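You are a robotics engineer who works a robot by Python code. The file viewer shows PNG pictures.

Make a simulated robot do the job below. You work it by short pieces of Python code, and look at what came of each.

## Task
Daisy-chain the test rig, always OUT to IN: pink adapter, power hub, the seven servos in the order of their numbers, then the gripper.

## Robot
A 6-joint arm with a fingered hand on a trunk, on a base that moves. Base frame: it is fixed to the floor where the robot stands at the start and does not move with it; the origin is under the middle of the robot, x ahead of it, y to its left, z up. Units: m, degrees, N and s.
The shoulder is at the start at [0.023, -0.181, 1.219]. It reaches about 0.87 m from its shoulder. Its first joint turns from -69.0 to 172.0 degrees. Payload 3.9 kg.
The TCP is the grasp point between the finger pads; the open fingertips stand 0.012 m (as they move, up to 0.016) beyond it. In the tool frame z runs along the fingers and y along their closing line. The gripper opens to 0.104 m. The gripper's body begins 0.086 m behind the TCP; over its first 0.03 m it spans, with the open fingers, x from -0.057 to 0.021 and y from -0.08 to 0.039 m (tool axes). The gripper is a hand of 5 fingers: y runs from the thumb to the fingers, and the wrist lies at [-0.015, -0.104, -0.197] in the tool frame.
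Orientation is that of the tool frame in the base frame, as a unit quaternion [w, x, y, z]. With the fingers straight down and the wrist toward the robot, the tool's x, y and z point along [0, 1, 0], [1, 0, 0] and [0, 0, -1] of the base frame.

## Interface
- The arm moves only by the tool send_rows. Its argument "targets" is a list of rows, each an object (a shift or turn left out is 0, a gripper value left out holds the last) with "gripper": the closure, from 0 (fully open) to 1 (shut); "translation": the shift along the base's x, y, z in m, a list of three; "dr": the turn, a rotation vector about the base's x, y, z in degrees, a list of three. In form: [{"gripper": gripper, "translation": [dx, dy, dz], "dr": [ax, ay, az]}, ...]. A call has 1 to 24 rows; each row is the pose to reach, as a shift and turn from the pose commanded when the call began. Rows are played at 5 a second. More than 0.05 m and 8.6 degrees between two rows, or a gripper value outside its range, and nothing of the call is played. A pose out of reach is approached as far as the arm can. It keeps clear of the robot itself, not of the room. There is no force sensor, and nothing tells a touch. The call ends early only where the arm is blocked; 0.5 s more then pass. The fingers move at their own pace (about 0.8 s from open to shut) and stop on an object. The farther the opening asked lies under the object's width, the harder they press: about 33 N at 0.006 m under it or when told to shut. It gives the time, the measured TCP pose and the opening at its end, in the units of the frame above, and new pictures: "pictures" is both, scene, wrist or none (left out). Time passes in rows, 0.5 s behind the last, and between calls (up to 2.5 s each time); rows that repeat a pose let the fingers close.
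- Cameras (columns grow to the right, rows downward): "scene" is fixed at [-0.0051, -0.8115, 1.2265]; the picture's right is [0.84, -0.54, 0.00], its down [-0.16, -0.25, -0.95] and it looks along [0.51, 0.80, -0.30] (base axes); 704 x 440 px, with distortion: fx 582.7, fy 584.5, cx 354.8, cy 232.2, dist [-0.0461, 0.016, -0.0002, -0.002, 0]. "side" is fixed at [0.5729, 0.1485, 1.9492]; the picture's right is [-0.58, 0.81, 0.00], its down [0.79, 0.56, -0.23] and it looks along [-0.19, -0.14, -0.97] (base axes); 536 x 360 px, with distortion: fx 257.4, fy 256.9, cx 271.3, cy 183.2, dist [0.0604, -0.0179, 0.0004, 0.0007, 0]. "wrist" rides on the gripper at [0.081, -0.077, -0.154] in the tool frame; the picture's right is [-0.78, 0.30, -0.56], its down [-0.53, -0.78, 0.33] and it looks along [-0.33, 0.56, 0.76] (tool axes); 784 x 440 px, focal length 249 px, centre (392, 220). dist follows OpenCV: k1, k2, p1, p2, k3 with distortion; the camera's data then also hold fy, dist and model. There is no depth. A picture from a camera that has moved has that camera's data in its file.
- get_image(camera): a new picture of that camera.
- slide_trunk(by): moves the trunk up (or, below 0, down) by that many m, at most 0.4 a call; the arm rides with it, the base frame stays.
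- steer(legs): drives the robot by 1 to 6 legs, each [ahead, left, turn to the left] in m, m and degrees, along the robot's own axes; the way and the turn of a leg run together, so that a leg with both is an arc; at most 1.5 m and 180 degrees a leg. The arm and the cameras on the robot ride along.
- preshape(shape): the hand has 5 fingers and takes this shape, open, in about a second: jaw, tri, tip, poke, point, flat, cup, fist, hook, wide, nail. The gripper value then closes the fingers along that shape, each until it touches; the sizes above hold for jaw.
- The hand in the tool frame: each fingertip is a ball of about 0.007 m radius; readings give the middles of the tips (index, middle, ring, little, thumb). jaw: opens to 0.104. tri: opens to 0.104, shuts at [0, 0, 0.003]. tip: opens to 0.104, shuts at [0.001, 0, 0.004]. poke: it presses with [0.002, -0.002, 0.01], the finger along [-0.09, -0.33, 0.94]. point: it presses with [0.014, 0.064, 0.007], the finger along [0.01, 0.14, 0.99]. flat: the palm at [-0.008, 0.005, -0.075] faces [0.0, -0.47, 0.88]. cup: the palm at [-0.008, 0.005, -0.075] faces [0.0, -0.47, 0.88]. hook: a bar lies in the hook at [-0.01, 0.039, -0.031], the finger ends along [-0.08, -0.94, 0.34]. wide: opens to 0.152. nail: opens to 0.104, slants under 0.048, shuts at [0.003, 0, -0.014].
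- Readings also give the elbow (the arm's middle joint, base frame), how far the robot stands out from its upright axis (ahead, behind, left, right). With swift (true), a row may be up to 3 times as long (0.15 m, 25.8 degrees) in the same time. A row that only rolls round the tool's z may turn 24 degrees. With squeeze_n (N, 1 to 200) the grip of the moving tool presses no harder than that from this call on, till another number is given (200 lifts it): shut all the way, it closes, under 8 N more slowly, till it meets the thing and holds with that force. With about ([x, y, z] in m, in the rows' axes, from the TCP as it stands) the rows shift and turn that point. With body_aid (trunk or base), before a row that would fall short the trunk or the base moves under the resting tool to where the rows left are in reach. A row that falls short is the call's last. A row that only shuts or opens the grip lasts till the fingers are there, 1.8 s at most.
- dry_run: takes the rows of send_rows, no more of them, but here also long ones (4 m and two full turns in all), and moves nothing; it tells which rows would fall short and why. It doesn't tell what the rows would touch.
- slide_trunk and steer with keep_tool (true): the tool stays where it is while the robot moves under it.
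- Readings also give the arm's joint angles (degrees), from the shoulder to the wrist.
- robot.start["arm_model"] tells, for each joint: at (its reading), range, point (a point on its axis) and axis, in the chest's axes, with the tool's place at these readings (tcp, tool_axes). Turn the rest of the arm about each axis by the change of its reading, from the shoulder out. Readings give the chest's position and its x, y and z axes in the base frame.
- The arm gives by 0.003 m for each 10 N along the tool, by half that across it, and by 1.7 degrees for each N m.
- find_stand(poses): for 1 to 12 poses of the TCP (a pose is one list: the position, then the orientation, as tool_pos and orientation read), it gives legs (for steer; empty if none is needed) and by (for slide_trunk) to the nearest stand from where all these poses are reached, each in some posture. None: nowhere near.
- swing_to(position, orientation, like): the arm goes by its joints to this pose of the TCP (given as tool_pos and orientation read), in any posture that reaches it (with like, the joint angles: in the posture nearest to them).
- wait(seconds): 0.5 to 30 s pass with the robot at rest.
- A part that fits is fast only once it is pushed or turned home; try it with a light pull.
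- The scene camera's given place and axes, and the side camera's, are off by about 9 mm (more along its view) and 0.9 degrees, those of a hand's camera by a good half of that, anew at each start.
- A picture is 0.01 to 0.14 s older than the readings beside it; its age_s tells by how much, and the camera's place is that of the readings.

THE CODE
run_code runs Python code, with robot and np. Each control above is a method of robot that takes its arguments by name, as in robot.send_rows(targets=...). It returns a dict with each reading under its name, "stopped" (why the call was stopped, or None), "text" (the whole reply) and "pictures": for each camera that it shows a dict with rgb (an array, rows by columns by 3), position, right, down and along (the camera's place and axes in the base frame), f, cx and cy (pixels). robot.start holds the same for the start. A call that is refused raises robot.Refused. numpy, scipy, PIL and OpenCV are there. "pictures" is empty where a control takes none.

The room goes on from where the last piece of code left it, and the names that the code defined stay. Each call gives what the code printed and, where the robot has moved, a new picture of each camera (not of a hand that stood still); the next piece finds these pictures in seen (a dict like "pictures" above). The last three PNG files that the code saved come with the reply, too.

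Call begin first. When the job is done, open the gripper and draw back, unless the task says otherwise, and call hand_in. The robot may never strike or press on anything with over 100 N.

Request:
begin()

```text
The code runs in /workdir/runs/start0.
t: 0.0
tool_pos: [0.4187, -0.4571, 1.2027]
orientation: [0.0, 0.707, 0.707, 0.0]
grip_width: 0.1033
shape: jaw
fingertips: [[0.0052, 0.0585, 0.0031], [-0.0107, 0.0585, 0.004], [-0.0281, 0.0591, 0.0006], [-0.043, 0.0575, -0.019], [0.0, -0.0593, 0.0012]]
joint angles: [38.7, 84.6, 0.0, 114.8, 84.4, -91.3, 24.6]
elbow: [0.0641, -0.5103, 1.2124]
trunk travel left (down, up): [-0.324, 0.133]
robot x, y, heading: [0.0002, 0.0026, -0.2]
stands out: [0.494, 0.284, 0.284, 0.583]
chest position: [-0.0166, -0.0049, 1.2189]
chest axes: [[0.9988, 0.0002, -0.0486], [0.0, 1.0, 0.0041], [0.0486, -0.0041, 0.9988]]
at 0 s; pictures: scene, wrist, side
```

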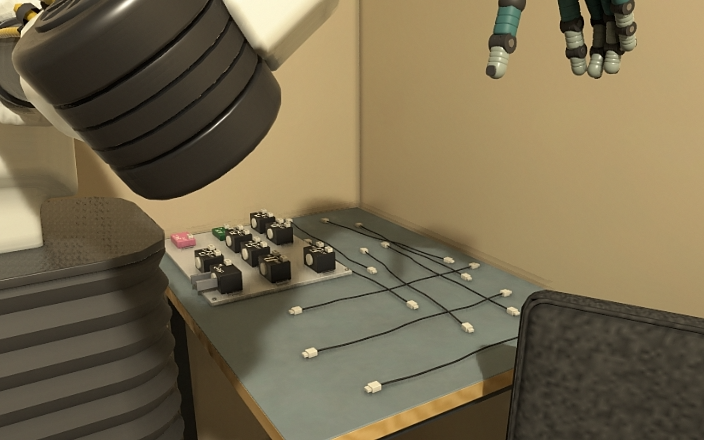

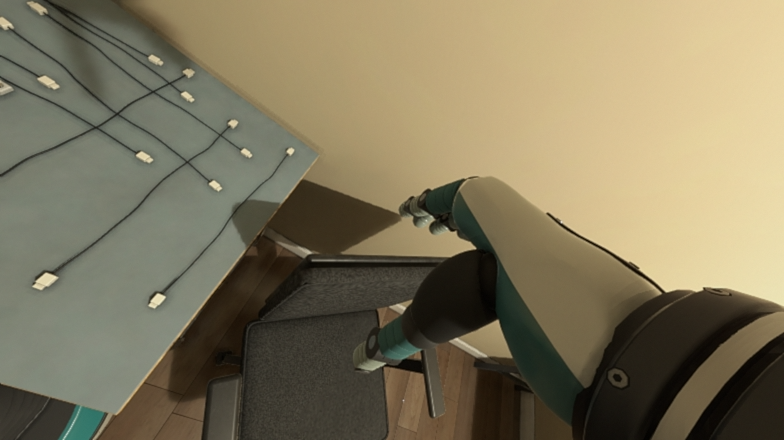

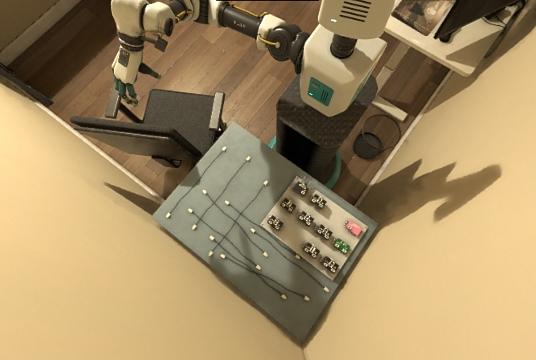

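```python
import numpy as np, cv2, os, json
from PIL import Image
print(robot.start.keys())
for k,v in robot.start.items():
    if k not in('pictures','text'): print(k,v)
for k,p in robot.start['pictures'].items():
    print(k,{a:b for a,b in p.items() if a!='rgb'})
def save(img,name,crop=None,s=1):
    if isinstance(img,dict): img=img['rgb']
    if crop is not None:
        x0,y0,x1,y1=crop; img=img[y0:y1,x0:x1]
    if s!=1: img=cv2.resize(img,None,fx=s,fy=s,interpolation=cv2.INTER_CUBIC)
    Image.fromarray(np.ascontiguousarray(img)).save(name)
P=robot.start['pictures']
save(P['scene'],'a.png',(150,180,560,420),3)
save(P['side'],'b.png',(140,110,390,350),4)
print(os.listdir('.'))
```

```text
dict_keys(['stopped', 'text', 't', 'tool_pos', 'orientation', 'grip_width', 'shape', 'fingertips', 'joint angles', 'elbow', 'trunk travel left (down, up)', 'robot x, y, heading', 'stands out', 'chest position', 'chest axes', 'pictures', 'arm_model'])
stopped None
t 0.0
tool_pos [0.4187, -0.4571, 1.2027]
orientation [0.0, 0.707, 0.707, 0.0]
grip_width 0.1033
shape jaw
fingertips [[0.0052, 0.0585, 0.0031], [-0.0107, 0.0585, 0.004], [-0.0281, 0.0591, 0.0006], [-0.043, 0.0575, -0.019], [0.0, -0.0593, 0.0012]]
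joint angles [38.7, 84.6, 0.0, 114.8, 84.4, -91.3, 24.6]
elbow [0.0641, -0.5103, 1.2124]
trunk travel left (down, up) [-0.324, 0.133]
robot x, y, heading [0.0002, 0.0026, -0.2]
stands out [0.494, 0.284, 0.284, 0.583]
chest position [-0.0166, -0.0049, 1.2189]
chest axes [[0.9988, 0.0002, -0.0486], [0.0, 1.0, 0.0041], [0.0486, -0.0041, 0.9988]]
arm_model {'at': [38.67, 84.56, 0.0, 114.78, 84.45, -91.33, 24.56], 'range': [[-66.0, 170.0], [-23.0, 147.0], [0.0, 0.0], [2.0, 144.0], [-164.0, 164.0], [-115.0, 115.0], [-172.0, 172.0]], 'point': [[0.0394, -0.1067, 0.0015], [0.0394, -0.1764, 0.0018], [0.0452, -0.2752, -0.0052], [0.0822, -0.5058, -0.0027], [0.1599, -0.4921, 0.0611], [0.3205, -0.4617, 0.201], [0.3558, -0.462, 0.1587]], 'axis': [[-0.0002, -1.0, 0.0041], [-0.7805, -0.0024, -0.6252], [0.0, 0.0, 0.0], [-0.6224, -0.0916, 0.7773], [0.6838, 0.4195, 0.597], [0.3188, -0.9077, 0.2728], [0.6403, -0.006, -0.7681]], 'slides': [False, False, False, False, False, False, False], 'tcp': [0.4346, -0.4482, 0.009], 'tool_axes': [[0.0005, 1.0, -0.0074], [0.9988, -0.0002, 0.0491], [0.0491, -0.0074, -0.9988]]}
scene {'position': array([-0.0051, -0.8115,  1.2265]), 'right': array([ 0.8427, -0.5384,  0.    ]), 'down': array([-0.16  , -0.2504, -0.9548]), 'along': array([ 0.5141,  0.8046, -0.2971]), 'f': 582.7, 'cx': 354.8, 'cy': 232.2, 'fy': 584.5, 'dist': array([-0.0461,  0.016 , -0.0002, -0.002 ,  0.    ]), 'model': 'radial', 'age_s': 0.05}
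wrist {'position': array([ 0.3407, -0.3765,  1.3577]), 'right': array([ 0.2967, -0.7774,  0.5546]), 'down': array([-0.776 , -0.5347, -0.3343]), 'along': array([ 0.5566, -0.3312, -0.762 ]), 'f': 249.3, 'cx': 392.0, 'cy': 220.0, 'age_s': 0.045}
side {'position': array([0.5729, 0.1485, 1.9492]), 'right': array([-0.5808,  0.8141,  0.    ]), 'down': array([ 0.7913,  0.5645, -0.2347]), 'along': array([-0.1911, -0.1363, -0.9721]), 'f': 257.4, 'cx': 271.3, 'cy': 183.2, 'fy': 256.9, 'dist': array([ 0.0604, -0.0179,  0.0004,  0.0007,  0.    ]), 'model': 'radial', 'age_s': 0.055}
['now.json', '.link', '.new', 'a.png', '.mark', '.shown', 'printed.txt', 'pics', 'b.png']
at 0 s; pictures: a.png, b.png
```

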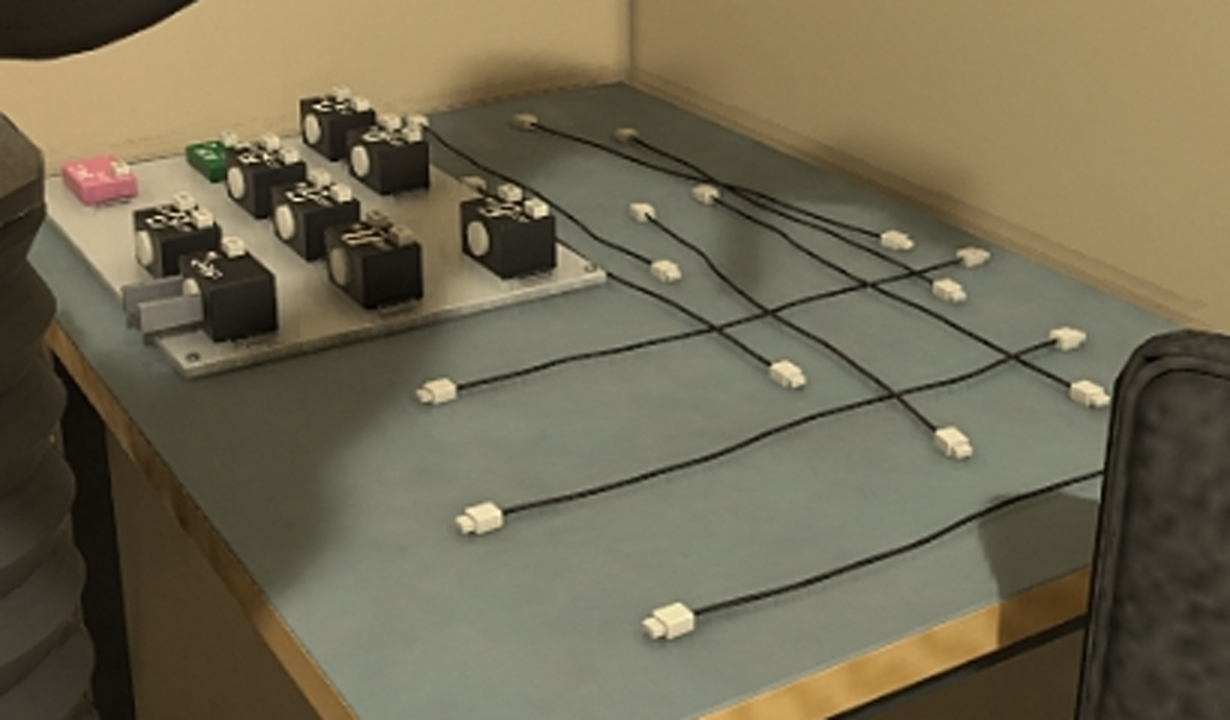

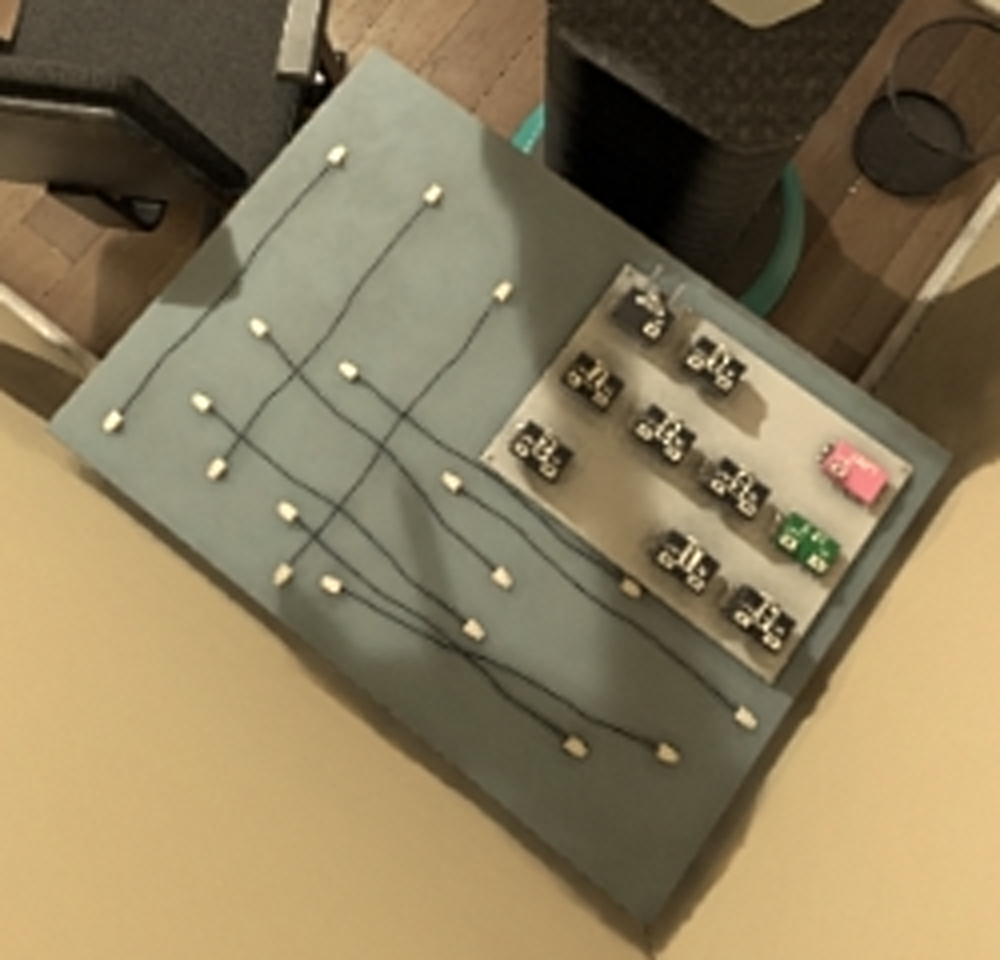

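```python
from scipy.spatial.transform import Rotation as Rot
def ray(p,u,v):
    fx=p['f']; fy=p.get('fy',fx)
    if 'dist' in p:
        K=np.array([[fx,0,p['cx']],[0,fy,p['cy']],[0,0,1]])
        x,y=cv2.undistortPoints(np.array([[[u,v]]],float),K,np.array(p['dist'],float))[0,0]
    else: x,y=(u-p['cx'])/fx,(v-p['cy'])/fy
    d=x*np.array(p['right'])+y*np.array(p['down'])+np.array(p['along'])
    return np.array(p['position']),d/np.linalg.norm(d)
def proj(p,X):
    X=np.atleast_2d(X)-np.array(p['position'])
    c=np.stack([X@p['right'],X@p['down'],X@p['along']],1)
    fx=p['f']; fy=p.get('fy',fx)
    if 'dist' in p:
        K=np.array([[fx,0,p['cx']],[0,fy,p['cy']],[0,0,1]])
        return cv2.projectPoints(c,np.zeros(3),np.zeros(3),K,np.array(p['dist'],float))[0][:,0]
    return np.stack([p['cx']+fx*c[:,0]/c[:,2],p['cy']+fy*c[:,1]/c[:,2]],1)
def tri(rays):
    A=np.zeros((3,3));b=np.zeros(3)
    for o,d in rays:
        M=np.eye(3)-np.outer(d,d);A+=M;b+=M@o
    X=np.linalg.solve(A,b)
    return X,[np.linalg.norm(np.cross(X-o,d)) for o,d in rays]
def onz(p,u,v,z):
    o,d=ray(p,u,v); return o+d*(z-o[2])/d[2]
np.set_printoptions(precision=4,suppress=True,linewidth=150)
sc=lambda x,y:(150+x/3,180+y/3); sd=lambda x,y:(140+x/4,110+y/4)
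for a,b,w in [((668,622),(337,156),(157,300)),((480,518),(433,194),(45,281)),((955,442),(259,327),(215,186)),((787,374),(349,371),(145,157)),((897,240),(331,584),(155,60))]:
    print(tri([ray(P['scene'],*sc(*a)),ray(P['side'],*sd(*b)),ray(P['wrist'],*w)]))
for b in [(378,48),(48,428),(650,925),(950,455),(628,265),(482,460),(772,680),(913,465)]:
    print(b,onz(P['side'],*sd(*b),0.76))
```

```text
(array([ 0.3508, -0.2861,  0.8256]), [np.float64(0.005485574123877745), np.float64(0.00720306735655628), np.float64(0.002461092460026806)])
(array([ 0.3249, -0.1686,  0.8263]), [np.float64(0.006355570895020819), np.float64(0.008510182887818254), np.float64(0.003768164709498671)])
(array([ 0.5593, -0.2331,  0.8272]), [np.float64(0.007668078342756346), np.float64(0.007473006900191222), np.float64(0.0037137938969570555)])
(array([ 0.5411, -0.1221,  0.826 ]), [np.float64(0.006632455165688821), np.float64(0.007888676201374841), np.float64(0.005147891956039315)])
(array([0.7281, 0.0015, 0.827 ]), [np.float64(0.008491450977397225), np.float64(0.007157707234470989), np.float64(0.006562316988339437)])
(378, 48) [ 0.1886 -0.3527  0.76  ]
(48, 428) [ 0.7837 -0.3685  0.76  ]
(650, 925) [0.8045 0.4692 0.76  ]
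(950, 455) [0.2139 0.4829 0.76  ]
(628, 265) [0.2399 0.0619 0.76  ]
(482, 460) [0.5279 0.0558 0.76  ]
(772, 680) [0.5348 0.4478 0.76  ]
(913, 465) [0.2478 0.4552 0.76  ]
at 0 s; pictures: none, as the robot has not moved
```

```python
from scipy.optimize import least_squares
AM=robot.start['arm_model']
IDX=[0,1,3,4,5,6]
q0=np.array(AM['at'])[IDX]; PT=np.array(AM['point'])[IDX]; AX=np.array(AM['axis'])[IDX]; AX/=np.linalg.norm(AX,axis=1)[:,None]
RNG=np.array(AM['range'])[IDX]
T0p=np.array(AM['tcp']); T0R=np.array(AM['tool_axes']).T
def q2R(q): return Rot.from_quat([q[1],q[2],q[3],q[0]]).as_matrix()
def R2q(R):
    x,y,z,w=Rot.from_matrix(R).as_quat(); return [float(w),float(x),float(y),float(z)]
u_,s_,v_=np.linalg.svd(T0R);T0R=u_@v_
def rod(a,t):
    K=np.array([[0,-a[2],a[1]],[a[2],0,-a[0]],[-a[1],a[0],0]]);return np.eye(3)+np.sin(t)*K+(1-np.cos(t))*K@K
def fk(q,full=False):
    R=np.eye(3);t=np.zeros(3);pts=[];axs=[]
    for i in range(6):
        pts.append(R@PT[i]+t);axs.append(R@AX[i])
        Ri=rod(AX[i],np.radians(q[i]-q0[i])); ti=PT[i]-Ri@PT[i]
        t=R@ti+t;R=R@Ri
    if full: return R@T0p+t,R@T0R,np.array(pts),np.array(axs)
    return R@T0p+t,R@T0R
S=robot.start
def chest(s): return np.array(s['chest position']),np.array(s['chest axes']).T
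cp,cR=chest(S)
p,R,pts,axs=fk(q0,True)
print(cp+cR@p,cR@R); print((cp+pts@cR.T))
print('in tool', (pts-p)@R, axs@R)
def ik(p,R,cp,cR,qi):
    pl=cR.T@(p-cp);Rl=cR.T@R
    q=np.array(qi,float)
    for it in range(60):
        a,b,pts,axs=fk(q,True)
        e=np.r_[pl-a,0.3*Rot.from_matrix(Rl@b.T).as_rotvec()]
        if np.linalg.norm(e)<1e-4: return q,0
        J=np.r_[np.cross(axs,a-pts).T,0.3*axs.T]
        dq=np.degrees(J.T@np.linalg.solve(J@J.T+1e-4*np.eye(6),e))
        m=np.abs(dq).max()
        if m>25:dq*=25/m
        q=np.clip(q+dq,RNG[:,0],RNG[:,1])
    return q,np.linalg.norm(e)
def ikall(p,R,cp,cR,n=20):
    rs=np.random.RandomState(0);out=[]
    for i in range(n):
        q,e=ik(p,R,cp,cR,q0 if i==0 else rs.uniform(RNG[:,0],RNG[:,1]))
        if e==0 and not any(np.abs(q-o).max()<2 for o in out): out.append(q)
    return out
Rdown=q2R([0,.7071,.7071,0])
for pos in [(0.42,-0.1,1.05),(0.4,0.1,1.05),(0.4,0.25,1.05),(0.4,0.38,1.0)]:
  for yaw in (0,45,90):
    R=Rot.from_euler('z',yaw,degrees=True).as_matrix()@Rdown
    print(pos,yaw,[np.round(x) for x in ikall(np.array(pos),R,cp,cR)])
```

```text
[ 0.4179 -0.453   1.2049] [[ 0.0002  1.      0.0005]
 [ 1.     -0.0002 -0.0033]
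 [-0.0033  0.0005 -1.    ]]
[[ 0.0228 -0.1116  1.218 ]
 [ 0.0228 -0.1813  1.2181]
 [ 0.0654 -0.5107  1.2101]
 [ 0.1461 -0.4972  1.2701]
 [ 0.3133 -0.4674  1.4022]
 [ 0.3465 -0.4675  1.3582]]
in tool [[ 0.3413 -0.3951 -0.0144]
 [ 0.2716 -0.3951 -0.0142]
 [-0.0577 -0.3525 -0.0052]
 [-0.0444 -0.2718 -0.0652]
 [-0.015  -0.1045 -0.1973]
 [-0.0149 -0.0714 -0.1533]] [[-1.      0.0002  0.0033]
 [ 0.0018 -0.8102  0.5861]
 [-0.0977 -0.5835 -0.8062]
 [ 0.4154  0.7122 -0.5658]
 [-0.9095  0.332  -0.2501]
 [ 0.      0.6018  0.7986]]
(0.42, -0.1, 1.05) 0 []
(0.42, -0.1, 1.05) 45 []
(0.42, -0.1, 1.05) 90 []
(0.4, 0.1, 1.05) 0 []
(0.4, 0.1, 1.05) 45 []
(0.4, 0.1, 1.05) 90 []
(0.4, 0.25, 1.05) 0 []
(0.4, 0.25, 1.05) 45 []
(0.4, 0.25, 1.05) 90 []
(0.4, 0.38, 1.0) 0 []
(0.4, 0.38, 1.0) 45 []
(0.4, 0.38, 1.0) 90 []
at 0 s; pictures: none, as the robot has not moved
```

```python
print(ik(np.array(S['tool_pos']),Rdown,cp,cR,q0))
print(ik(np.array([0.42,-0.3,1.1]),Rdown,cp,cR,q0))
print(ik(np.array([0.42,-0.1,1.05]),Rdown,cp,cR,q0))
for t in ([0,0.15,-0.1],[0,0.35,-0.15],[0,0.6,-0.15],[0.1,0.6,-0.25],[0.2,0.45,-0.3]):
    r=robot.dry_run(targets=[{'translation':t}]); print(r['text'])
```

```text
(array([ 34.8499,  89.3079, 114.0981,  87.3722, -85.8392,  24.1635]), np.float64(0.0003150411574037662))
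(array([  2.3002, 113.7285, 140.0122,  70.2663, -50.5402,  65.2997]), 0)
(array([-19.1594, 147.    , 137.5354,   4.0157, -16.8218, 172.    ]), np.float64(0.15570177221777012))
would fall short: row 1 (row 1: the arm can't take that pose from this posture; short by 0.157 m and 0.0 degrees; another posture of the arm reaches the last pose; with body_aid the robot looks for a place from which the rows are in reach)
fingertips at the last pose, as now bent (base frame): [[0.477, -0.3, 1.102], [0.478, -0.317, 1.101], [0.478, -0.334, 1.105], [0.476, -0.349, 1.124], [0.36, -0.306, 1.103]]
would fall short: row 1 (row 1: joint 3 at its end (1 is at the shoulder); short by 0.131 m and 0.0 degrees; no clear posture reaches the last pose from here; it does with the base 0.0 m ahead and 0.1 to the left; it does with the tool turned by [11.0, -11.0, 0.0] degrees about the base axes; with body_aid the robot looks for a place from which the rows are in reach)
fingertips at the last pose, as now bent (base frame): [[0.477, -0.1, 1.052], [0.478, -0.117, 1.051], [0.478, -0.134, 1.055], [0.476, -0.149, 1.074], [0.36, -0.106, 1.053]]
would fall short: row 1 (row 1: joint 5 at its end (1 is at the shoulder); short by 0.508 m and 0.0 degrees; no clear posture reaches the last pose from here; it does with the base 0.0 m ahead and 0.45 to the left; with body_aid the robot looks for a place from which the rows are in reach)
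fingertips at the last pose, as now bent (base frame): [[0.477, 0.15, 1.052], [0.478, 0.133, 1.051], [0.478, 0.116, 1.055], [0.476, 0.101, 1.074], [0.36, 0.144, 1.053]]
would fall short: row 1 (row 1: joint 5 at its end (1 is at the shoulder); short by 0.542 m and 1.0 degrees; no clear posture reaches the last pose from here; it does with the base -0.212 m ahead and 0.212 to the left and the trunk moved by -0.15; with body_aid the robot looks for a place from which the rows are in reach)
fingertips at the last pose, as now bent (base frame): [[0.577, 0.15, 0.952], [0.578, 0.133, 0.951], [0.578, 0.116, 0.955], [0.576, 0.101, 0.974], [0.46, 0.144, 0.953]]
would fall short: row 1 (row 1: joint 5 at its end (1 is at the shoulder); short by 0.458 m and 0.0 degrees; no clear posture reaches the last pose from here; it does with the base -0.071 m ahead and 0.071 to the left; it does with the tool turned by [21.0, 21.0, 0.0] degrees about the base axes; with body_aid the robot looks for a place from which the rows are in reach)
fingertips at the last pose, as now bent (base frame): [[0.677, 0.0, 0.902], [0.678, -0.017, 0.901], [0.678, -0.034, 0.905], [0.676, -0.049, 0.924], [0.56, -0.006, 0.903]]
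at 0 s; pictures: scene, wrist, side
```

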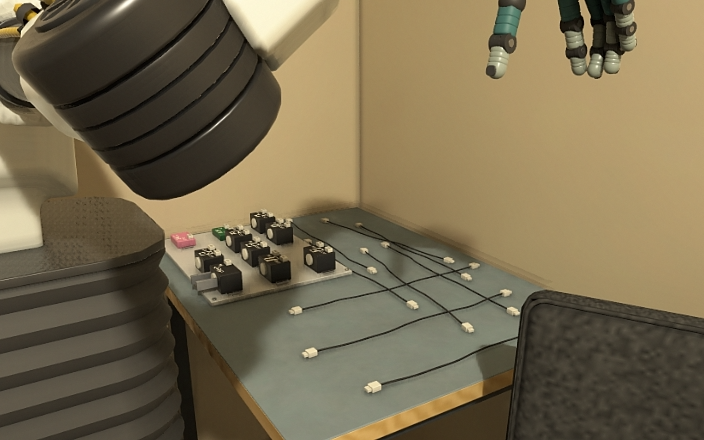

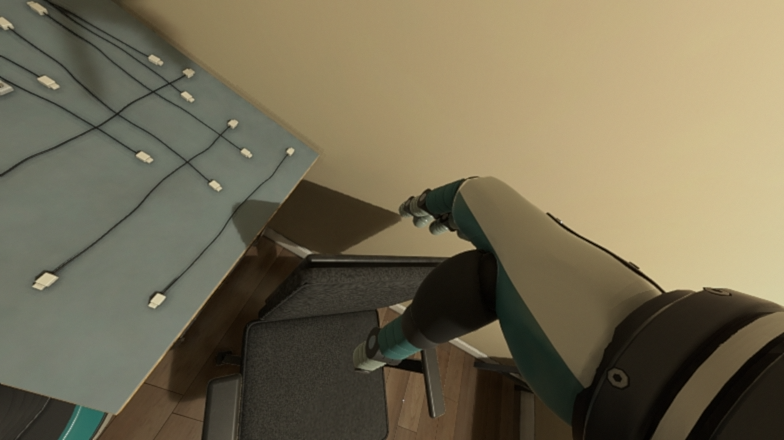

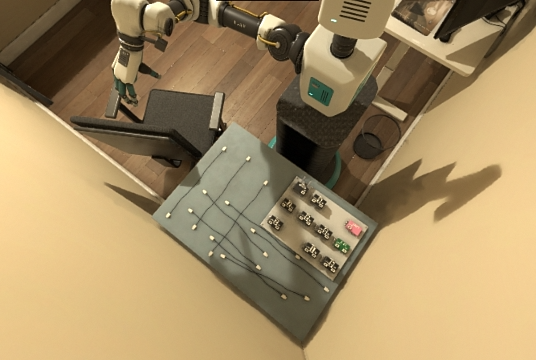

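```python
img=cv2.resize(P['side']['rgb'],None,fx=3,fy=3,interpolation=cv2.INTER_CUBIC)
def drawpts(img,p,X,s=1,off=(0,0),col=(255,0,0),r=2,line=False):
    uv=(proj(p,X)-np.array(off)+0.5)*s-0.5
    for i,(u,v) in enumerate(uv):
        if abs(u)<1e4 and abs(v)<1e4:
            cv2.circle(img,(int(round(u)),int(round(v))),r,col,-1)
    if line: cv2.polylines(img,[np.round(uv).astype(np.int32)],False,col,1)
    return img
th=np.linspace(0,2*np.pi,40)
drawpts(img,P['side'],np.c_[0.284*np.cos(th),0.284*np.sin(th),0*th+0.1],3)
drawpts(img,P['side'],np.r_[cp+pts@cR.T,[S['tool_pos']]],3,col=(0,255,0),line=True)
save(img,'a.png')
for b in [(378,48),(48,428),(650,925),(950,455),(628,265),(482,460),(772,680),(913,465)]:
    print(b,onz(P['side'],*sd(*b),0.82))
```

```text
(378, 48) [ 0.208  -0.3274  0.82  ]
(48, 428) [ 0.7731 -0.3424  0.82  ]
(650, 925) [0.7928 0.453  0.82  ]
(950, 455) [0.232  0.4661 0.82  ]
(628, 265) [0.2567 0.0662 0.82  ]
(482, 460) [0.5302 0.0605 0.82  ]
(772, 680) [0.5367 0.4327 0.82  ]
(913, 465) [0.2642 0.4397 0.82  ]
at 0 s; pictures: a.png
```

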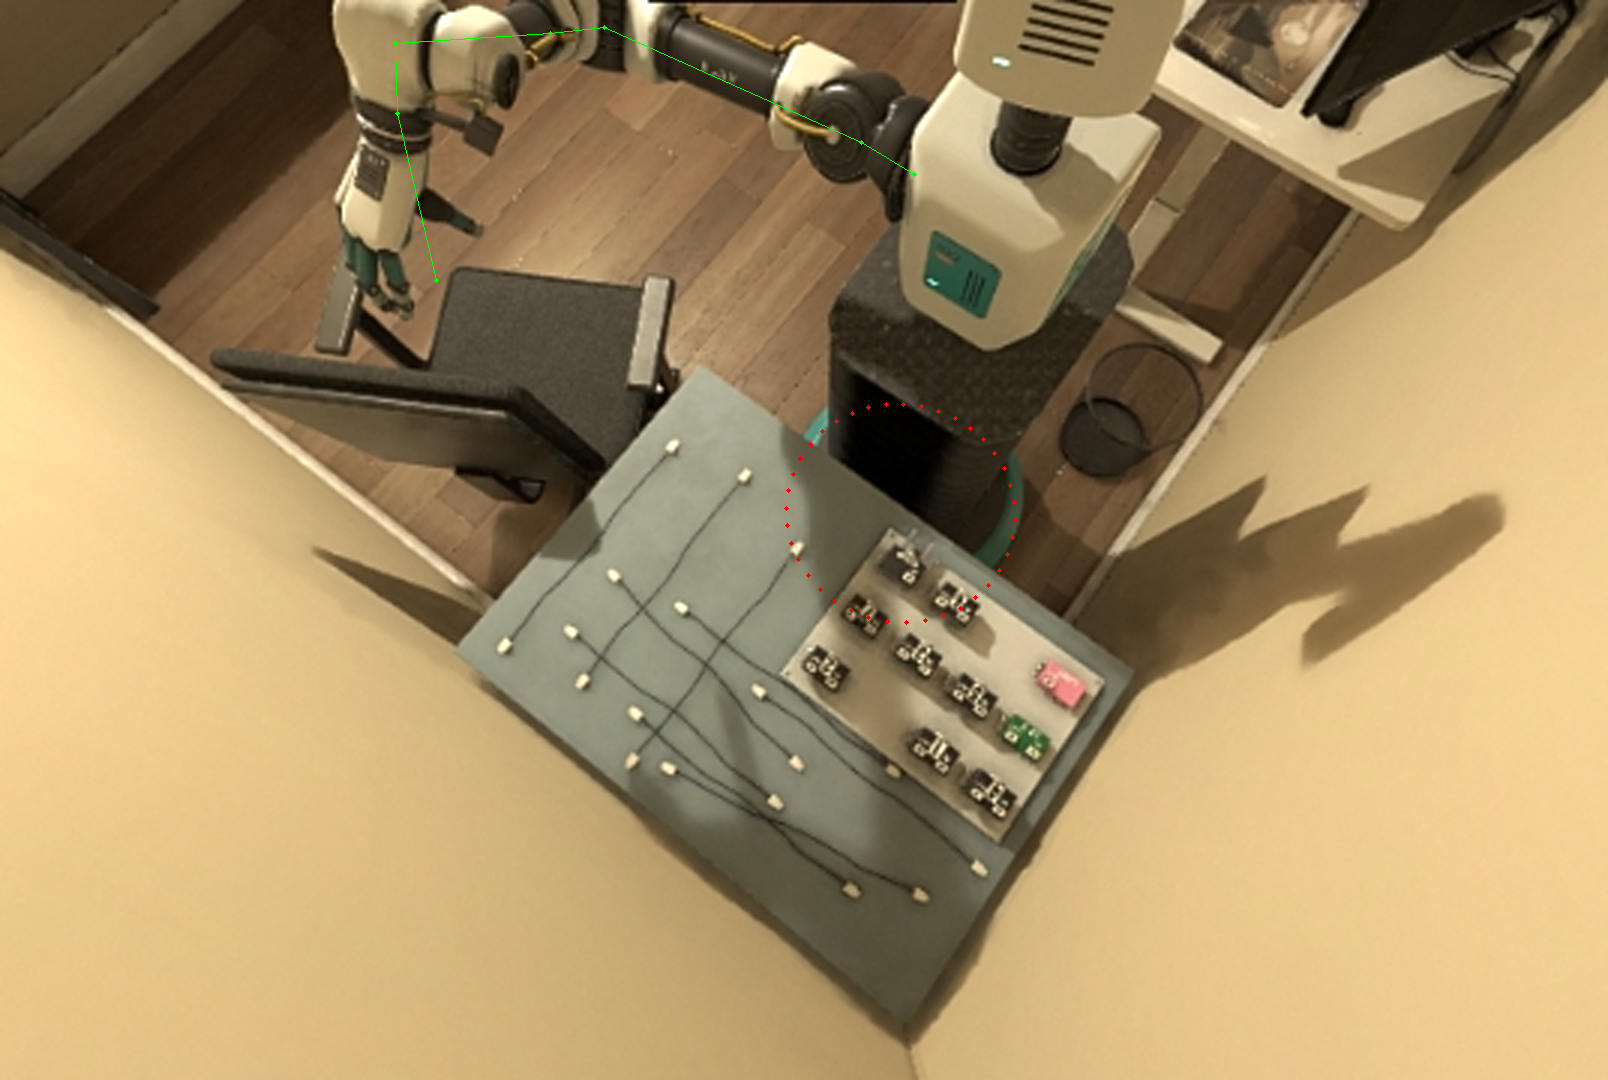

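```python
for z in (0.98,1.02,1.06):
  print(z,[np.round(onz(P['side'],u/3,v/3,z)[:2],3) for u,v in [(835,300),(832,360),(995,445),(1035,425),(1133,275),(1125,235)]])
print(tri([ray(P['scene'],160,243),ray(P['side'],836/3,368/3)]))
print('chair',tri([ray(P['scene'],535,295),ray(P['side'],520/3,392/3)]))
print('trash',onz(P['side'],1100/3,437/3,0.0),onz(P['side'],1140/3,395/3,0.3),'desk',onz(P['side'],1410/3,225/3,0.75),onz(P['side'],1155/3,90/3,0.75),onz(P['side'],1215/3,360/3,0.03),onz(P['side'],1120/3,310/3,0.03))
print('wall',onz(P['side'],1075/3,605/3,0.0),onz(P['side'],1345/3,215/3,0.0),onz(P['side'],120/3,310/3,0.0),onz(P['side'],480/3,595/3,0.0))
try:
    import numba; print('numba')
except Exception as e: print(e)
import shutil,multiprocessing; print(shutil.which('gcc'),multiprocessing.cpu_count())
import time
```

```text
0.98 [array([ 0.074, -0.172]), array([ 0.15 , -0.123]), array([0.126, 0.125]), array([0.071, 0.153]), array([-0.195,  0.145]), array([-0.242,  0.104])]
1.02 [array([ 0.094, -0.158]), array([ 0.168, -0.111]), array([0.144, 0.126]), array([0.092, 0.153]), array([-0.163,  0.145]), array([-0.209,  0.105])]
1.06 [array([ 0.115, -0.145]), array([ 0.185, -0.1  ]), array([0.163, 0.127]), array([0.113, 0.153]), array([-0.131,  0.145]), array([-0.175,  0.107])]
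(array([ 0.1621, -0.1056,  0.9987]), [np.float64(0.002755250066264949), np.float64(0.0027552500662649687)])
chair (array([ 0.441 , -0.4413,  0.9848]), [np.float64(0.009711942868757189), np.float64(0.009711942868757158)])
trash [-0.5051  0.3162  0.    ] [-0.4785  0.3111  0.3   ] desk [-0.7217  0.4777  0.75  ] [-0.7192 -0.0156  0.75  ] [-0.8501  0.4471  0.03  ] [-0.8358  0.167   0.03  ]
wall [-0.0767  0.4977 -0.    ] [-1.4618  0.5247  0.    ] [ 0.7353 -2.039  -0.    ] [ 0.7779 -0.7453  0.    ]
No module named 'numba'
None 2
at 0 s; pictures: none, as the robot has not moved
```

```python
KM=np.array([[[0,-a[2],a[1]],[a[2],0,-a[0]],[-a[1],a[0],0]] for a in AX]);KK=KM@KM
def fkb(Q):
    Q=np.atleast_2d(Q);n=len(Q)
    R=np.tile(np.eye(3),(n,1,1));t=np.zeros((n,3));pts=np.zeros((n,6,3));axs=np.zeros((n,6,3))
    d=np.radians(Q-q0)
    for i in range(6):
        pts[:,i]=R@PT[i]+t;axs[:,i]=R@AX[i]
        Ri=np.eye(3)+np.sin(d[:,i])[:,None,None]*KM[i]+(1-np.cos(d[:,i]))[:,None,None]*KK[i]
        ti=PT[i]-Ri@PT[i]
        t=t+np.einsum('nij,nj->ni',R,ti);R=R@Ri
    return R@T0p+t,R@T0R,pts,axs
def ikb(pl,Rl,Q,iters=40,marg=0):
    Q=Q.copy();n=len(Q);err=np.full(n,9.);act=np.arange(n)
    for it in range(iters):
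        a,b,pts,axs=fkb(Q[act])
        e=np.c_[pl[act]-a,0.3*Rot.from_matrix(Rl[act]@b.transpose(0,2,1)).as_rotvec()]
        en=np.linalg.norm(e,axis=1);err[act]=en
        k=en>2e-4
        act=act[k]
        if len(act)==0:break
        e=e[k];a=a[k];pts=pts[k];axs=axs[k]
        J=np.concatenate([np.cross(axs,a[:,None]-pts),0.3*axs],2).transpose(0,2,1)
        lam=(1e-5+0.02*en[k]**2)[:,None,None]
        dq=np.degrees((J.transpose(0,2,1)@np.linalg.solve(J@J.transpose(0,2,1)+lam*np.eye(6),e[...,None]))[...,0])
        m=np.abs(dq).max(1);dq*=np.minimum(1,35/m)[:,None]
        Q[act]=np.clip(Q[act]+dq,RNG[:,0]+marg,RNG[:,1]-marg)
    return Q,err
Rz=lambda a:Rot.from_euler('z',a,degrees=True).as_matrix()
Rx=lambda a:Rot.from_euler('x',a,degrees=True).as_matrix()
Ry=lambda a:Rot.from_euler('y',a,degrees=True).as_matrix()
def chest_at(x,y,h,z):
    R=Rz(h)@Ry(2.2)
    return np.array([x,y,0])+Rz(h)@np.array([-0.02,-0.005,0])+[0,0,z],R
# database of configurations for seeds
rs=np.random.RandomState(1)
from scipy.spatial import cKDTree
DBQ=rs.uniform(RNG[:,0],RNG[:,1],(400000,6))
a,b,pts_,_=fkb(DBQ)
WR=np.array([-0.015,-0.1045,-0.1973]);HA=np.array([0,0.6018,0.7986])
def feat(a,b): return np.c_[a+b@WR,0.25*b@HA,0.08*b[:,:,0]]
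TREE=cKDTree(feat(a,b))
def iks(Ps,Rs,cp,cR,k=6,marg=0):
    Ps=np.atleast_2d(Ps);Rs=np.array(Rs).reshape(-1,3,3)
    pl=(Ps-cp)@cR;Rl=cR.T@Rs
    _,ii=TREE.query(feat(pl,Rl),k=k)
    Q,e=ikb(np.repeat(pl,k,0),np.repeat(Rl,k,0),DBQ[ii.ravel()],25,marg)
    return Q.reshape(-1,k,6),e.reshape(-1,k)
# hand spheres in tool frame
HS=np.array([[0.081,-0.077,-0.154,0.032],[0.04,-0.075,-0.15,0.02],[-0.015,-0.07,-0.15,0.05],[-0.015,-0.04,-0.115,0.042],[-0.015,-0.01,-0.085,0.04],[0.005,0.02,-0.06,0.02],[-0.04,0.015,-0.065,0.02],[0,-0.04,-0.06,0.02]])
def spheres(Q,cp,cR):
    a,b,pts,axs=fkb(Q)
    L=[];r=[]
    for s in (0.3,0.6,1.0): L.append(pts[:,1]*(1-s)+pts[:,2]*s); r.append(0.065 if s<1 else 0.08)
    for s in (0,0.08,0.16,0.24): L.append(pts[:,3]+axs[:,3]*s); r.append(0.06)
    L.append(pts[:,4]);r.append(0.07)
    for h in HS: L.append(a+b@h[:3]);r.append(h[3])
    return np.stack(L,1)@cR.T+cp,np.array(r)
def boxd(X,lo,hi):
    d=np.maximum(lo-X,X-hi);return np.linalg.norm(np.maximum(d,0),axis=-1)+np.minimum(d.max(-1),0)
WALLX,WALLY=0.785,0.475
def clear(Q,cp,cR,parts=False):
    X,r=spheres(Q,cp,cR)
    env=np.minimum.reduce([WALLX-X[...,0],WALLY-X[...,1],boxd(X,np.array([0.21,-0.35,0]),np.array([0.8,0.5,0.82])),boxd(X,np.array([0.26,0.06,0]),np.array([0.54,0.44,0.87])),boxd(X,np.array([0.38,-0.95,0]),np.array([0.75,-0.40,1.0]))])-r
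    Xl=(X-cp)@cR
    slf=np.minimum(boxd(Xl,np.array([-0.11,-0.09,-0.25]),np.array([0.13,0.12,0.42])),boxd(Xl,np.array([-0.17,-0.14,-1.2]),np.array([0.19,0.15,-0.21])))-r
    slf[:,0]=1
    if parts:return env,slf
    return env.min(1),slf.min(1)
CAMp=(np.array(P['wrist']['position'])-np.array(S['tool_pos']))@q2R(S['orientation'])
CAMR=q2R(S['orientation']).T@np.array([P['wrist'][k] for k in('right','down','along')]).T
print(CAMp,CAMR)
def campose(c,look,roll):
    z=np.array(look,float)-c;z/=np.linalg.norm(z)
    x=np.array([np.cos(np.radians(roll)),np.sin(np.radians(roll)),0]);x-=z*(x@z);x/=np.linalg.norm(x)
    Rc=np.c_[x,np.cross(z,x),z];R=Rc@CAMR.T
    return np.array(c)-R@CAMp,R
t=time.time()
for base in [(0,0,0,1.219),(0,0,0,1.35),(-0.03,0.1,20,1.3),(-0.03,0.1,45,1.3),(-0.03,0.1,45,1.2)]:
  cpp,cRR=chest_at(*base)
  for c in [(0.38,0.13,1.14),(0.38,0.3,1.14)]:
    rolls=np.arange(-180,180,15);ps=[campose(np.array(c),np.array(c)+[0.02,0,-0.3],r) for r in rolls]
    Q,e=iks([p[0] for p in ps],[p[1] for p in ps],cpp,cRR)
    out=[]
    for i,r in enumerate(rolls):
        en,sl=clear(Q[i],cpp,cRR);ok=(e[i]<1e-3)&(en>0.01)&(sl>0)
        if ok.any(): out.append(int(r))
    print(base,c,out)
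print(time.time()-t)
```

```text
[ 0.0806 -0.078  -0.155 ] [[-0.7774 -0.5347 -0.3312]
 [ 0.2967 -0.776   0.5566]
 [-0.5546  0.3343  0.762 ]]
(0, 0, 0, 1.219) (0.38, 0.13, 1.14) []
(0, 0, 0, 1.219) (0.38, 0.3, 1.14) []
(0, 0, 0, 1.35) (0.38, 0.13, 1.14) []
(0, 0, 0, 1.35) (0.38, 0.3, 1.14) []
(-0.03, 0.1, 20, 1.3) (0.38, 0.13, 1.14) [-105, -90, -75, -60]
(-0.03, 0.1, 20, 1.3) (0.38, 0.3, 1.14) []
(-0.03, 0.1, 45, 1.3) (0.38, 0.13, 1.14) [-135, -120, -105, -90, -15, 0, 15, 30, 45, 60]
(-0.03, 0.1, 45, 1.3) (0.38, 0.3, 1.14) [-90, -75, -60, -45, -30, -15]
(-0.03, 0.1, 45, 1.2) (0.38, 0.13, 1.14) [0, 15, 30, 45, 60]
(-0.03, 0.1, 45, 1.2) (0.38, 0.3, 1.14) []
1.0019190311431885
at 0 s; pictures: none, as the robot has not moved
```

```python
def views(base,c,look=None):
    cpp,cRR=chest_at(*base)
    rolls=np.arange(-180,180,15);ps=[campose(np.array(c),np.array(c)+[0.02,0,-0.3] if look is None else look,r) for r in rolls]
    Q,e=iks([p[0] for p in ps],[p[1] for p in ps],cpp,cRR)
    out=[]
    for i,r in enumerate(rolls):
        en,sl=clear(Q[i],cpp,cRR);ok=(e[i]<1e-3)&(en>0.01)&(sl>0)
        if ok.any(): out.append((int(r),int(np.sign(Q[i][ok][0][4]))))
    return out
for base in [(-0.05,0.12,45,1.33),(-0.05,0.12,60,1.33),(-0.05,0.12,75,1.33),(-0.05,0.0,60,1.33),(-0.05,0.0,90,1.33),(-0.05,0.12,60,1.2)]:
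  for c in [(0.3,0.13,1.12),(0.45,0.13,1.12),(0.3,0.33,1.12),(0.45,0.33,1.12)]:
    print(base,c,[r*1 if s<0 else f'{r}+' for r,s in views(base,c)])
```

```text
(-0.05, 0.12, 45, 1.33) (0.3, 0.13, 1.12) ['-105+', '-90+', '-75+', '-60+', '-15+', 0, 15, '30+']
(-0.05, 0.12, 45, 1.33) (0.45, 0.13, 1.12) [-165, -150, -135, -120, '-105+', '-90+', '-75+', '-60+', -45, -30, '-15+', 0, 15, '30+', '45+']
(-0.05, 0.12, 45, 1.33) (0.3, 0.33, 1.12) ['-60+', '-45+', '-15+']
(-0.05, 0.12, 45, 1.33) (0.45, 0.33, 1.12) ['-90+', '-60+', -45, -30, -15, 0, 15, 30, '45+']
(-0.05, 0.12, 60, 1.33) (0.3, 0.13, 1.12) ['45+', 60, 75, 90, '105+', 120]
(-0.05, 0.12, 60, 1.33) (0.45, 0.13, 1.12) ['-180+', '-165+', '-150+', '30+', 45, 60, 75, 90, 105, 120, 135, 150, 165]
(-0.05, 0.12, 60, 1.33) (0.3, 0.33, 1.12) ['-90+', '-75+', '-60+', '-45+', '-30+', '-15+', '0+', '15+', '30+']
(-0.05, 0.12, 60, 1.33) (0.45, 0.33, 1.12) [-120, '-105+', '-90+', '-75+', '-60+', '-45+', -30, '-15+', '0+', 15, '30+', '45+', '60+']
(-0.05, 0.12, 75, 1.33) (0.3, 0.13, 1.12) ['-180+', '120+', '135+', '150+', '165+']
(-0.05, 0.12, 75, 1.33) (0.45, 0.13, 1.12) []
(-0.05, 0.12, 75, 1.33) (0.3, 0.33, 1.12) ['-105+', '-90+', -75, -60, '0+', 15, '30+', '45+', '60+']
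(-0.05, 0.12, 75, 1.33) (0.45, 0.33, 1.12) [-180, -165, '-150+', '-135+', '-120+', '-105+', '0+', 15, '30+', 45, '60+']
(-0.05, 0.0, 60, 1.33) (0.3, 0.13, 1.12) ['-90+', '-75+', -60, -45, '-30+', '-15+', '0+', 15, '30+', '45+']
(-0.05, 0.0, 60, 1.33) (0.45, 0.13, 1.12) [-150, -135, '-120+', '-105+', '-90+', '-75+', '-45+', -30, -15, '0+', 15, 30, '45+', '60+']
(-0.05, 0.0, 60, 1.33) (0.3, 0.33, 1.12) ['-60+', '-45+', '-30+', '-15+', '0+', '15+', '30+', '45+']
(-0.05, 0.0, 60, 1.33) (0.45, 0.33, 1.12) ['-180+', '-165+', '-90+', -75, -60, -45, -30, -15, 0, 15, 30]
(-0.05, 0.0, 90, 1.33) (0.3, 0.13, 1.12) ['-180+', '-165+', '-150+', '120+', '135+', '150+', '165+']
(-0.05, 0.0, 90, 1.33) (0.45, 0.13, 1.12) []
(-0.05, 0.0, 90, 1.33) (0.3, 0.33, 1.12) [-135, -120, '-105+', -90, -75, '-60+', '15+', 30, 45, '60+']
(-0.05, 0.0, 90, 1.33) (0.45, 0.33, 1.12) [-180, '-165+', '-150+', '-135+', -120, '15+', '30+', '45+', '60+']
(-0.05, 0.12, 60, 1.2) (0.3, 0.13, 1.12) ['75+', '90+', '105+', '120+', '135+']
(-0.05, 0.12, 60, 1.2) (0.45, 0.13, 1.12) ['60+', 75, 90, 105, '120+', 135, '150+', '165+']
(-0.05, 0.12, 60, 1.2) (0.3, 0.33, 1.12) ['-75+', '-60+', '-45+', '-30+', '-15+', '0+', '30+']
(-0.05, 0.12, 60, 1.2) (0.45, 0.33, 1.12) [-120, -105, '-90+', -75, -60, -45, -30, -15, '0+', '15+', '30+', '45+', '60+']
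at 0 s; pictures: none, as the robot has not moved
```

```python
r=robot.slide_trunk(by=0.11); print(r['text'])
r=robot.steer(legs=[[-0.05,0.1,0],[0,0,50]]); print(r['text'])
ST=r
```

```text
t: 1.9
tool_pos: [0.4173, -0.4593, 1.3111]
orientation: [-0.001, 0.707, 0.707, 0.0]
grip_width: 0.104
shape: jaw
fingertips: [[0.0052, 0.0585, 0.0031], [-0.0107, 0.0585, 0.004], [-0.0281, 0.0591, 0.0006], [-0.043, 0.0575, -0.019], [0.0, -0.0593, 0.0012]]
joint angles: [43.8, 71.5, 0.0, 112.8, 75.3, -103.3, 22.1]
elbow: [0.103, -0.4942, 1.2764]
trunk travel left (down, up): [-0.434, 0.023]
robot x, y, heading: [0.0002, 0.0026, -0.2]
stands out: [0.495, 0.284, 0.284, 0.574]
chest position: [-0.0291, -0.0046, 1.3312]
chest axes: [[1.0, 0.0, -0.0022], [0.0, 1.0, 0.0041], [0.0022, -0.0041, 1.0]]
t: 5.6
tool_pos: [0.5681, 0.1301, 1.3124]
orientation: [-0.001, 0.339, 0.941, 0.001]
grip_width: 0.104
shape: jaw
fingertips: [[0.0052, 0.0585, 0.0031], [-0.0107, 0.0585, 0.004], [-0.0281, 0.0591, 0.0006], [-0.043, 0.0575, -0.019], [0.0, -0.0593, 0.0012]]
joint angles: [44.1, 71.4, 0.0, 112.7, 75.2, -103.6, 22.0]
elbow: [0.3976, -0.1344, 1.2767]
trunk travel left (down, up): [-0.434, 0.023]
robot x, y, heading: [-0.0503, 0.0993, 50.4]
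stands out: [0.494, 0.316, 0.284, 0.574]
chest position: [-0.0663, 0.0724, 1.3317]
chest axes: [[0.637, 0.7709, -0.0021], [-0.7708, 0.637, 0.0041], [0.0045, -0.001, 1.0]]
at 6 s; pictures: scene, wrist, side
```

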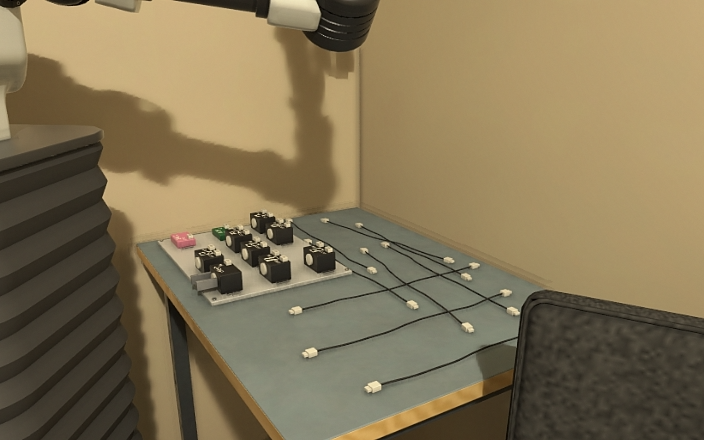

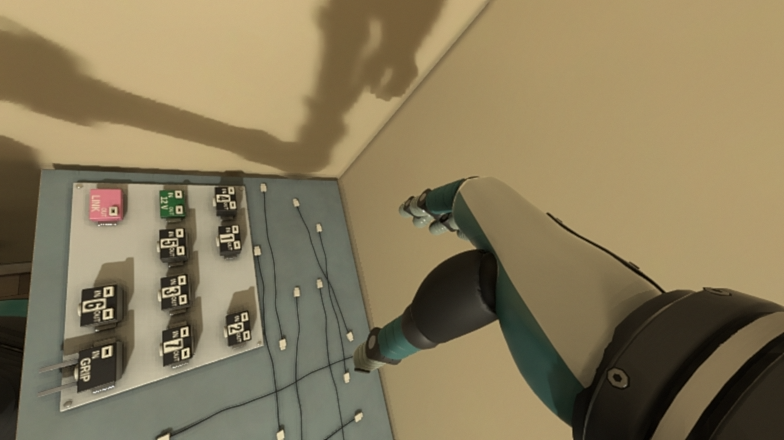

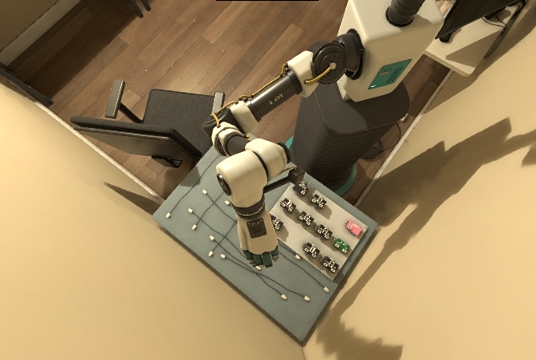

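```python
import pickle
LOG=[]
def upd(r):
    global ST
    ST=r
    if r.get('stopped'): print('STOPPED:',r['stopped'])
    return r
def cur(): return np.array(ST['tool_pos']),q2R(ST['orientation'])
def curq(): return np.array(ST['joint angles'])[IDX]
def interp(p0,R0,p1,R1,ds=0.03,da=6,about=None):
    rv=Rot.from_matrix(R1@R0.T).as_rotvec()
    n=int(max(1,np.ceil(np.linalg.norm(p1-p0)/ds-1e-6),np.ceil(np.degrees(np.linalg.norm(rv))/da-1e-6)))
    return [(p0+(p1-p0)*s,Rot.from_rotvec(rv*s).as_matrix()@R0) for s in np.arange(1,n+1)/n]
def track(poses,q,cp,cR):
    Qs=[];E=[]
    for p,R in poses:
        Q,e=ikb(((p-cp)@cR)[None],(cR.T@R)[None],q[None].astype(float),30)
        q=Q[0];Qs.append(q);E.append(e[0])
    return np.array(Qs),np.array(E)
def check(poses,verbose=True):
    cp,cR=chest(ST);Q,E=track(poses,curq(),cp,cR)
    en,sl=clear(Q,cp,cR);dq=np.abs(np.diff(np.r_[[curq()],Q],axis=0)).max()
    if verbose: print(f'n={len(poses)} ikerr={E.max():.4f} env={en.min():.3f} self={sl.min():.3f} maxdq={dq:.0f} qend={np.round(Q[-1])}')
    return E.max(),en.min(),sl.min(),dq
def play(poses,grip=None,pictures=None,**kw):
    # poses absolute; rows are relative to the last commanded pose
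    global CMD
    for i in range(0,len(poses),24):
        p0,R0=CMD
        rows=[]
        for k,ps in enumerate(poses[i:i+24]):
            row={'translation':[float(x) for x in ps[0]-p0],'dr':[float(x) for x in Rot.from_matrix(ps[1]@R0.T).as_rotvec(degrees=True)]}
            g=ps[2] if len(ps)>2 else grip
            if g is not None: row['gripper']=float(g)
            rows.append(row)
        a=dict(kw)
        if pictures and i+24>=len(poses): a['pictures']=pictures
        r=upd(robot.send_rows(targets=rows,**a))
        CMD=(poses[min(i+24,len(poses))-1][0].copy(),poses[min(i+24,len(poses))-1][1].copy())
        p,R=cur();ep=np.linalg.norm(p-CMD[0]);er=np.degrees(Rot.from_matrix(R@CMD[1].T).magnitude())
        if r.get('stopped') or ep>0.012 or er>4:
            print('off by',p-CMD[0],er,r['text'][:600]);CMD=cur();raise RuntimeError('move fell short')
    return r
def move(p,R=None,ds=0.03,da=6,grip=None,minenv=0.0,verbose=False,**kw):
    R=CMD[1] if R is None else R
    poses=interp(*CMD,np.array(p,float),R,ds,da)
    e,en,sl,dq=check(poses,verbose)
    if e>2e-3 or en<minenv or dq>45: check(poses); raise RuntimeError('check failed')
    return play(poses,grip,**kw)
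def snap(cam='wrist',tag=''):
    r=robot.get_image(camera=cam);p=dict(r['pictures'][cam]);p['tool']=cur();p['tag']=tag;p['tips']=ST.get('fingertips');p['q']=curq()
    LOG.append(p);return p
CMD=cur()
cp,cR=chest(ST)
print(fk(curq())[0]@cR.T+cp,CMD[0])
w=seen['wrist'];print(w['position'],w['right'],w['along'])
LOG.append(dict(w,tool=cur(),tag='first'))
save(w,'a.png',(20,160,400,440),3)
for c in [(0.38,0.2,1.2),(0.38,0.15,1.12),(0.38,0.3,1.12)]:
  for roll in range(-90,91,30):
    p,R=campose(np.array(c),np.array(c)+[0.0,0,-0.3],roll)
    print(c,roll,np.round(p,3),end=' ');check(interp(*CMD,p,R))
```

```text
[0.5639 0.1312 1.3172] [0.5681 0.1301 1.3124]
[0.4564 0.1206 1.4663] [ 0.7871 -0.2668  0.5562] [ 0.6113  0.2156 -0.7615]
(0.38, 0.2, 1.2) -90 [0.346 0.2   1.012] n=15 ikerr=0.0674 env=0.130 self=0.056 maxdq=35 qend=[  -8.   24.  144.   24. -113.  107.]
(0.38, 0.2, 1.2) -60 [0.35  0.183 1.012] n=13 ikerr=0.0580 env=0.150 self=0.110 maxdq=24 qend=[-24.  77. 141.  57. -66. 106.]
(0.38, 0.2, 1.2) -30 [0.363 0.17  1.012] n=13 ikerr=0.0453 env=0.150 self=0.156 maxdq=56 qend=[-33. 108. 132.  84. -35.  72.]
(0.38, 0.2, 1.2) 0 [0.38  0.166 1.012] n=12 ikerr=0.0354 env=0.151 self=0.134 maxdq=23 qend=[-47. 147. 111. 164. -26. -20.]
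(0.38, 0.2, 1.2) 30 [0.397 0.17  1.012] n=12 ikerr=0.1134 env=0.138 self=0.082 maxdq=8 qend=[  21.   30.  111.   61. -115.   -5.]
(0.38, 0.2, 1.2) 60 [0.41  0.183 1.012] n=14 ikerr=0.2208 env=0.115 self=0.047 maxdq=10 qend=[  31.   17.  105.   42. -115.  -42.]
(0.38, 0.2, 1.2) 90 [0.414 0.2   1.012] n=18 ikerr=0.2664 env=0.066 self=-0.006 maxdq=20 qend=[  33.    2.  100.    0. -115.  -96.]
(0.38, 0.15, 1.12) -90 [0.346 0.15  0.932] n=15 ikerr=0.1031 env=0.070 self=0.066 maxdq=29 qend=[-61.  97. 137.  14. -46. 172.]
(0.38, 0.15, 1.12) -60 [0.35  0.133 0.932] n=15 ikerr=0.1035 env=0.063 self=0.093 maxdq=31 qend=[-53.  94. 133.  40. -33. 119.]
(0.38, 0.15, 1.12) -30 [0.363 0.12  0.932] n=15 ikerr=0.0815 env=0.070 self=0.149 maxdq=30 qend=[-45.  97. 127.  71. -33.  68.]
(0.38, 0.15, 1.12) 0 [0.38  0.116 0.932] n=15 ikerr=0.0609 env=0.070 self=0.143 maxdq=43 qend=[ -7.  51. 117.  69. -93.  18.]
(0.38, 0.15, 1.12) 30 [0.397 0.12  0.932] n=14 ikerr=0.0691 env=0.064 self=0.138 maxdq=18 qend=[-65. 147.  98. 164. -30. -57.]
(0.38, 0.15, 1.12) 60 [0.41  0.133 0.932] n=14 ikerr=0.1195 env=0.082 self=0.049 maxdq=14 qend=[  16.   21.  103.   37. -115.  -51.]
(0.38, 0.15, 1.12) 90 [0.414 0.15  0.932] n=18 ikerr=0.1707 env=0.077 self=0.005 maxdq=12 qend=[  19.    8.  101.    8. -115.  -93.]
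(0.38, 0.3, 1.12) -90 [0.346 0.3   0.932] n=16 ikerr=0.0182 env=0.070 self=-0.084 maxdq=14 qend=[   2.   -7.  119.   -6. -102.   82.]
(0.38, 0.3, 1.12) -60 [0.35  0.283 0.932] n=16 ikerr=0.1784 env=0.082 self=0.148 maxdq=19 qend=[-64. 142. 114.  -6. -10. 172.]
(0.38, 0.3, 1.12) -30 [0.363 0.27  0.932] n=16 ikerr=0.0001 env=0.070 self=0.025 maxdq=9 qend=[  11.   14.  110.   33. -109.   38.]
(0.38, 0.3, 1.12) 0 [0.38  0.266 0.932] n=15 ikerr=0.0194 env=0.070 self=0.024 maxdq=7 qend=[  20.   13.   98.   35. -115.    7.]
(0.38, 0.3, 1.12) 30 [0.397 0.27  0.932] n=15 ikerr=0.0731 env=0.065 self=0.008 maxdq=6 qend=[  30.    7.   84.   26. -115.  -27.]
(0.38, 0.3, 1.12) 60 [0.41  0.283 0.932] n=15 ikerr=0.1151 env=0.005 self=-0.000 maxdq=8 qend=[  36.    1.   72.   11. -115.  -60.]
(0.38, 0.3, 1.12) 90 [0.414 0.3   0.932] n=18 ikerr=0.1452 env=-0.039 self=-0.006 maxdq=9 qend=[  38.   -6.   67.   -5. -115.  -92.]
at 6 s; pictures: a.png
```

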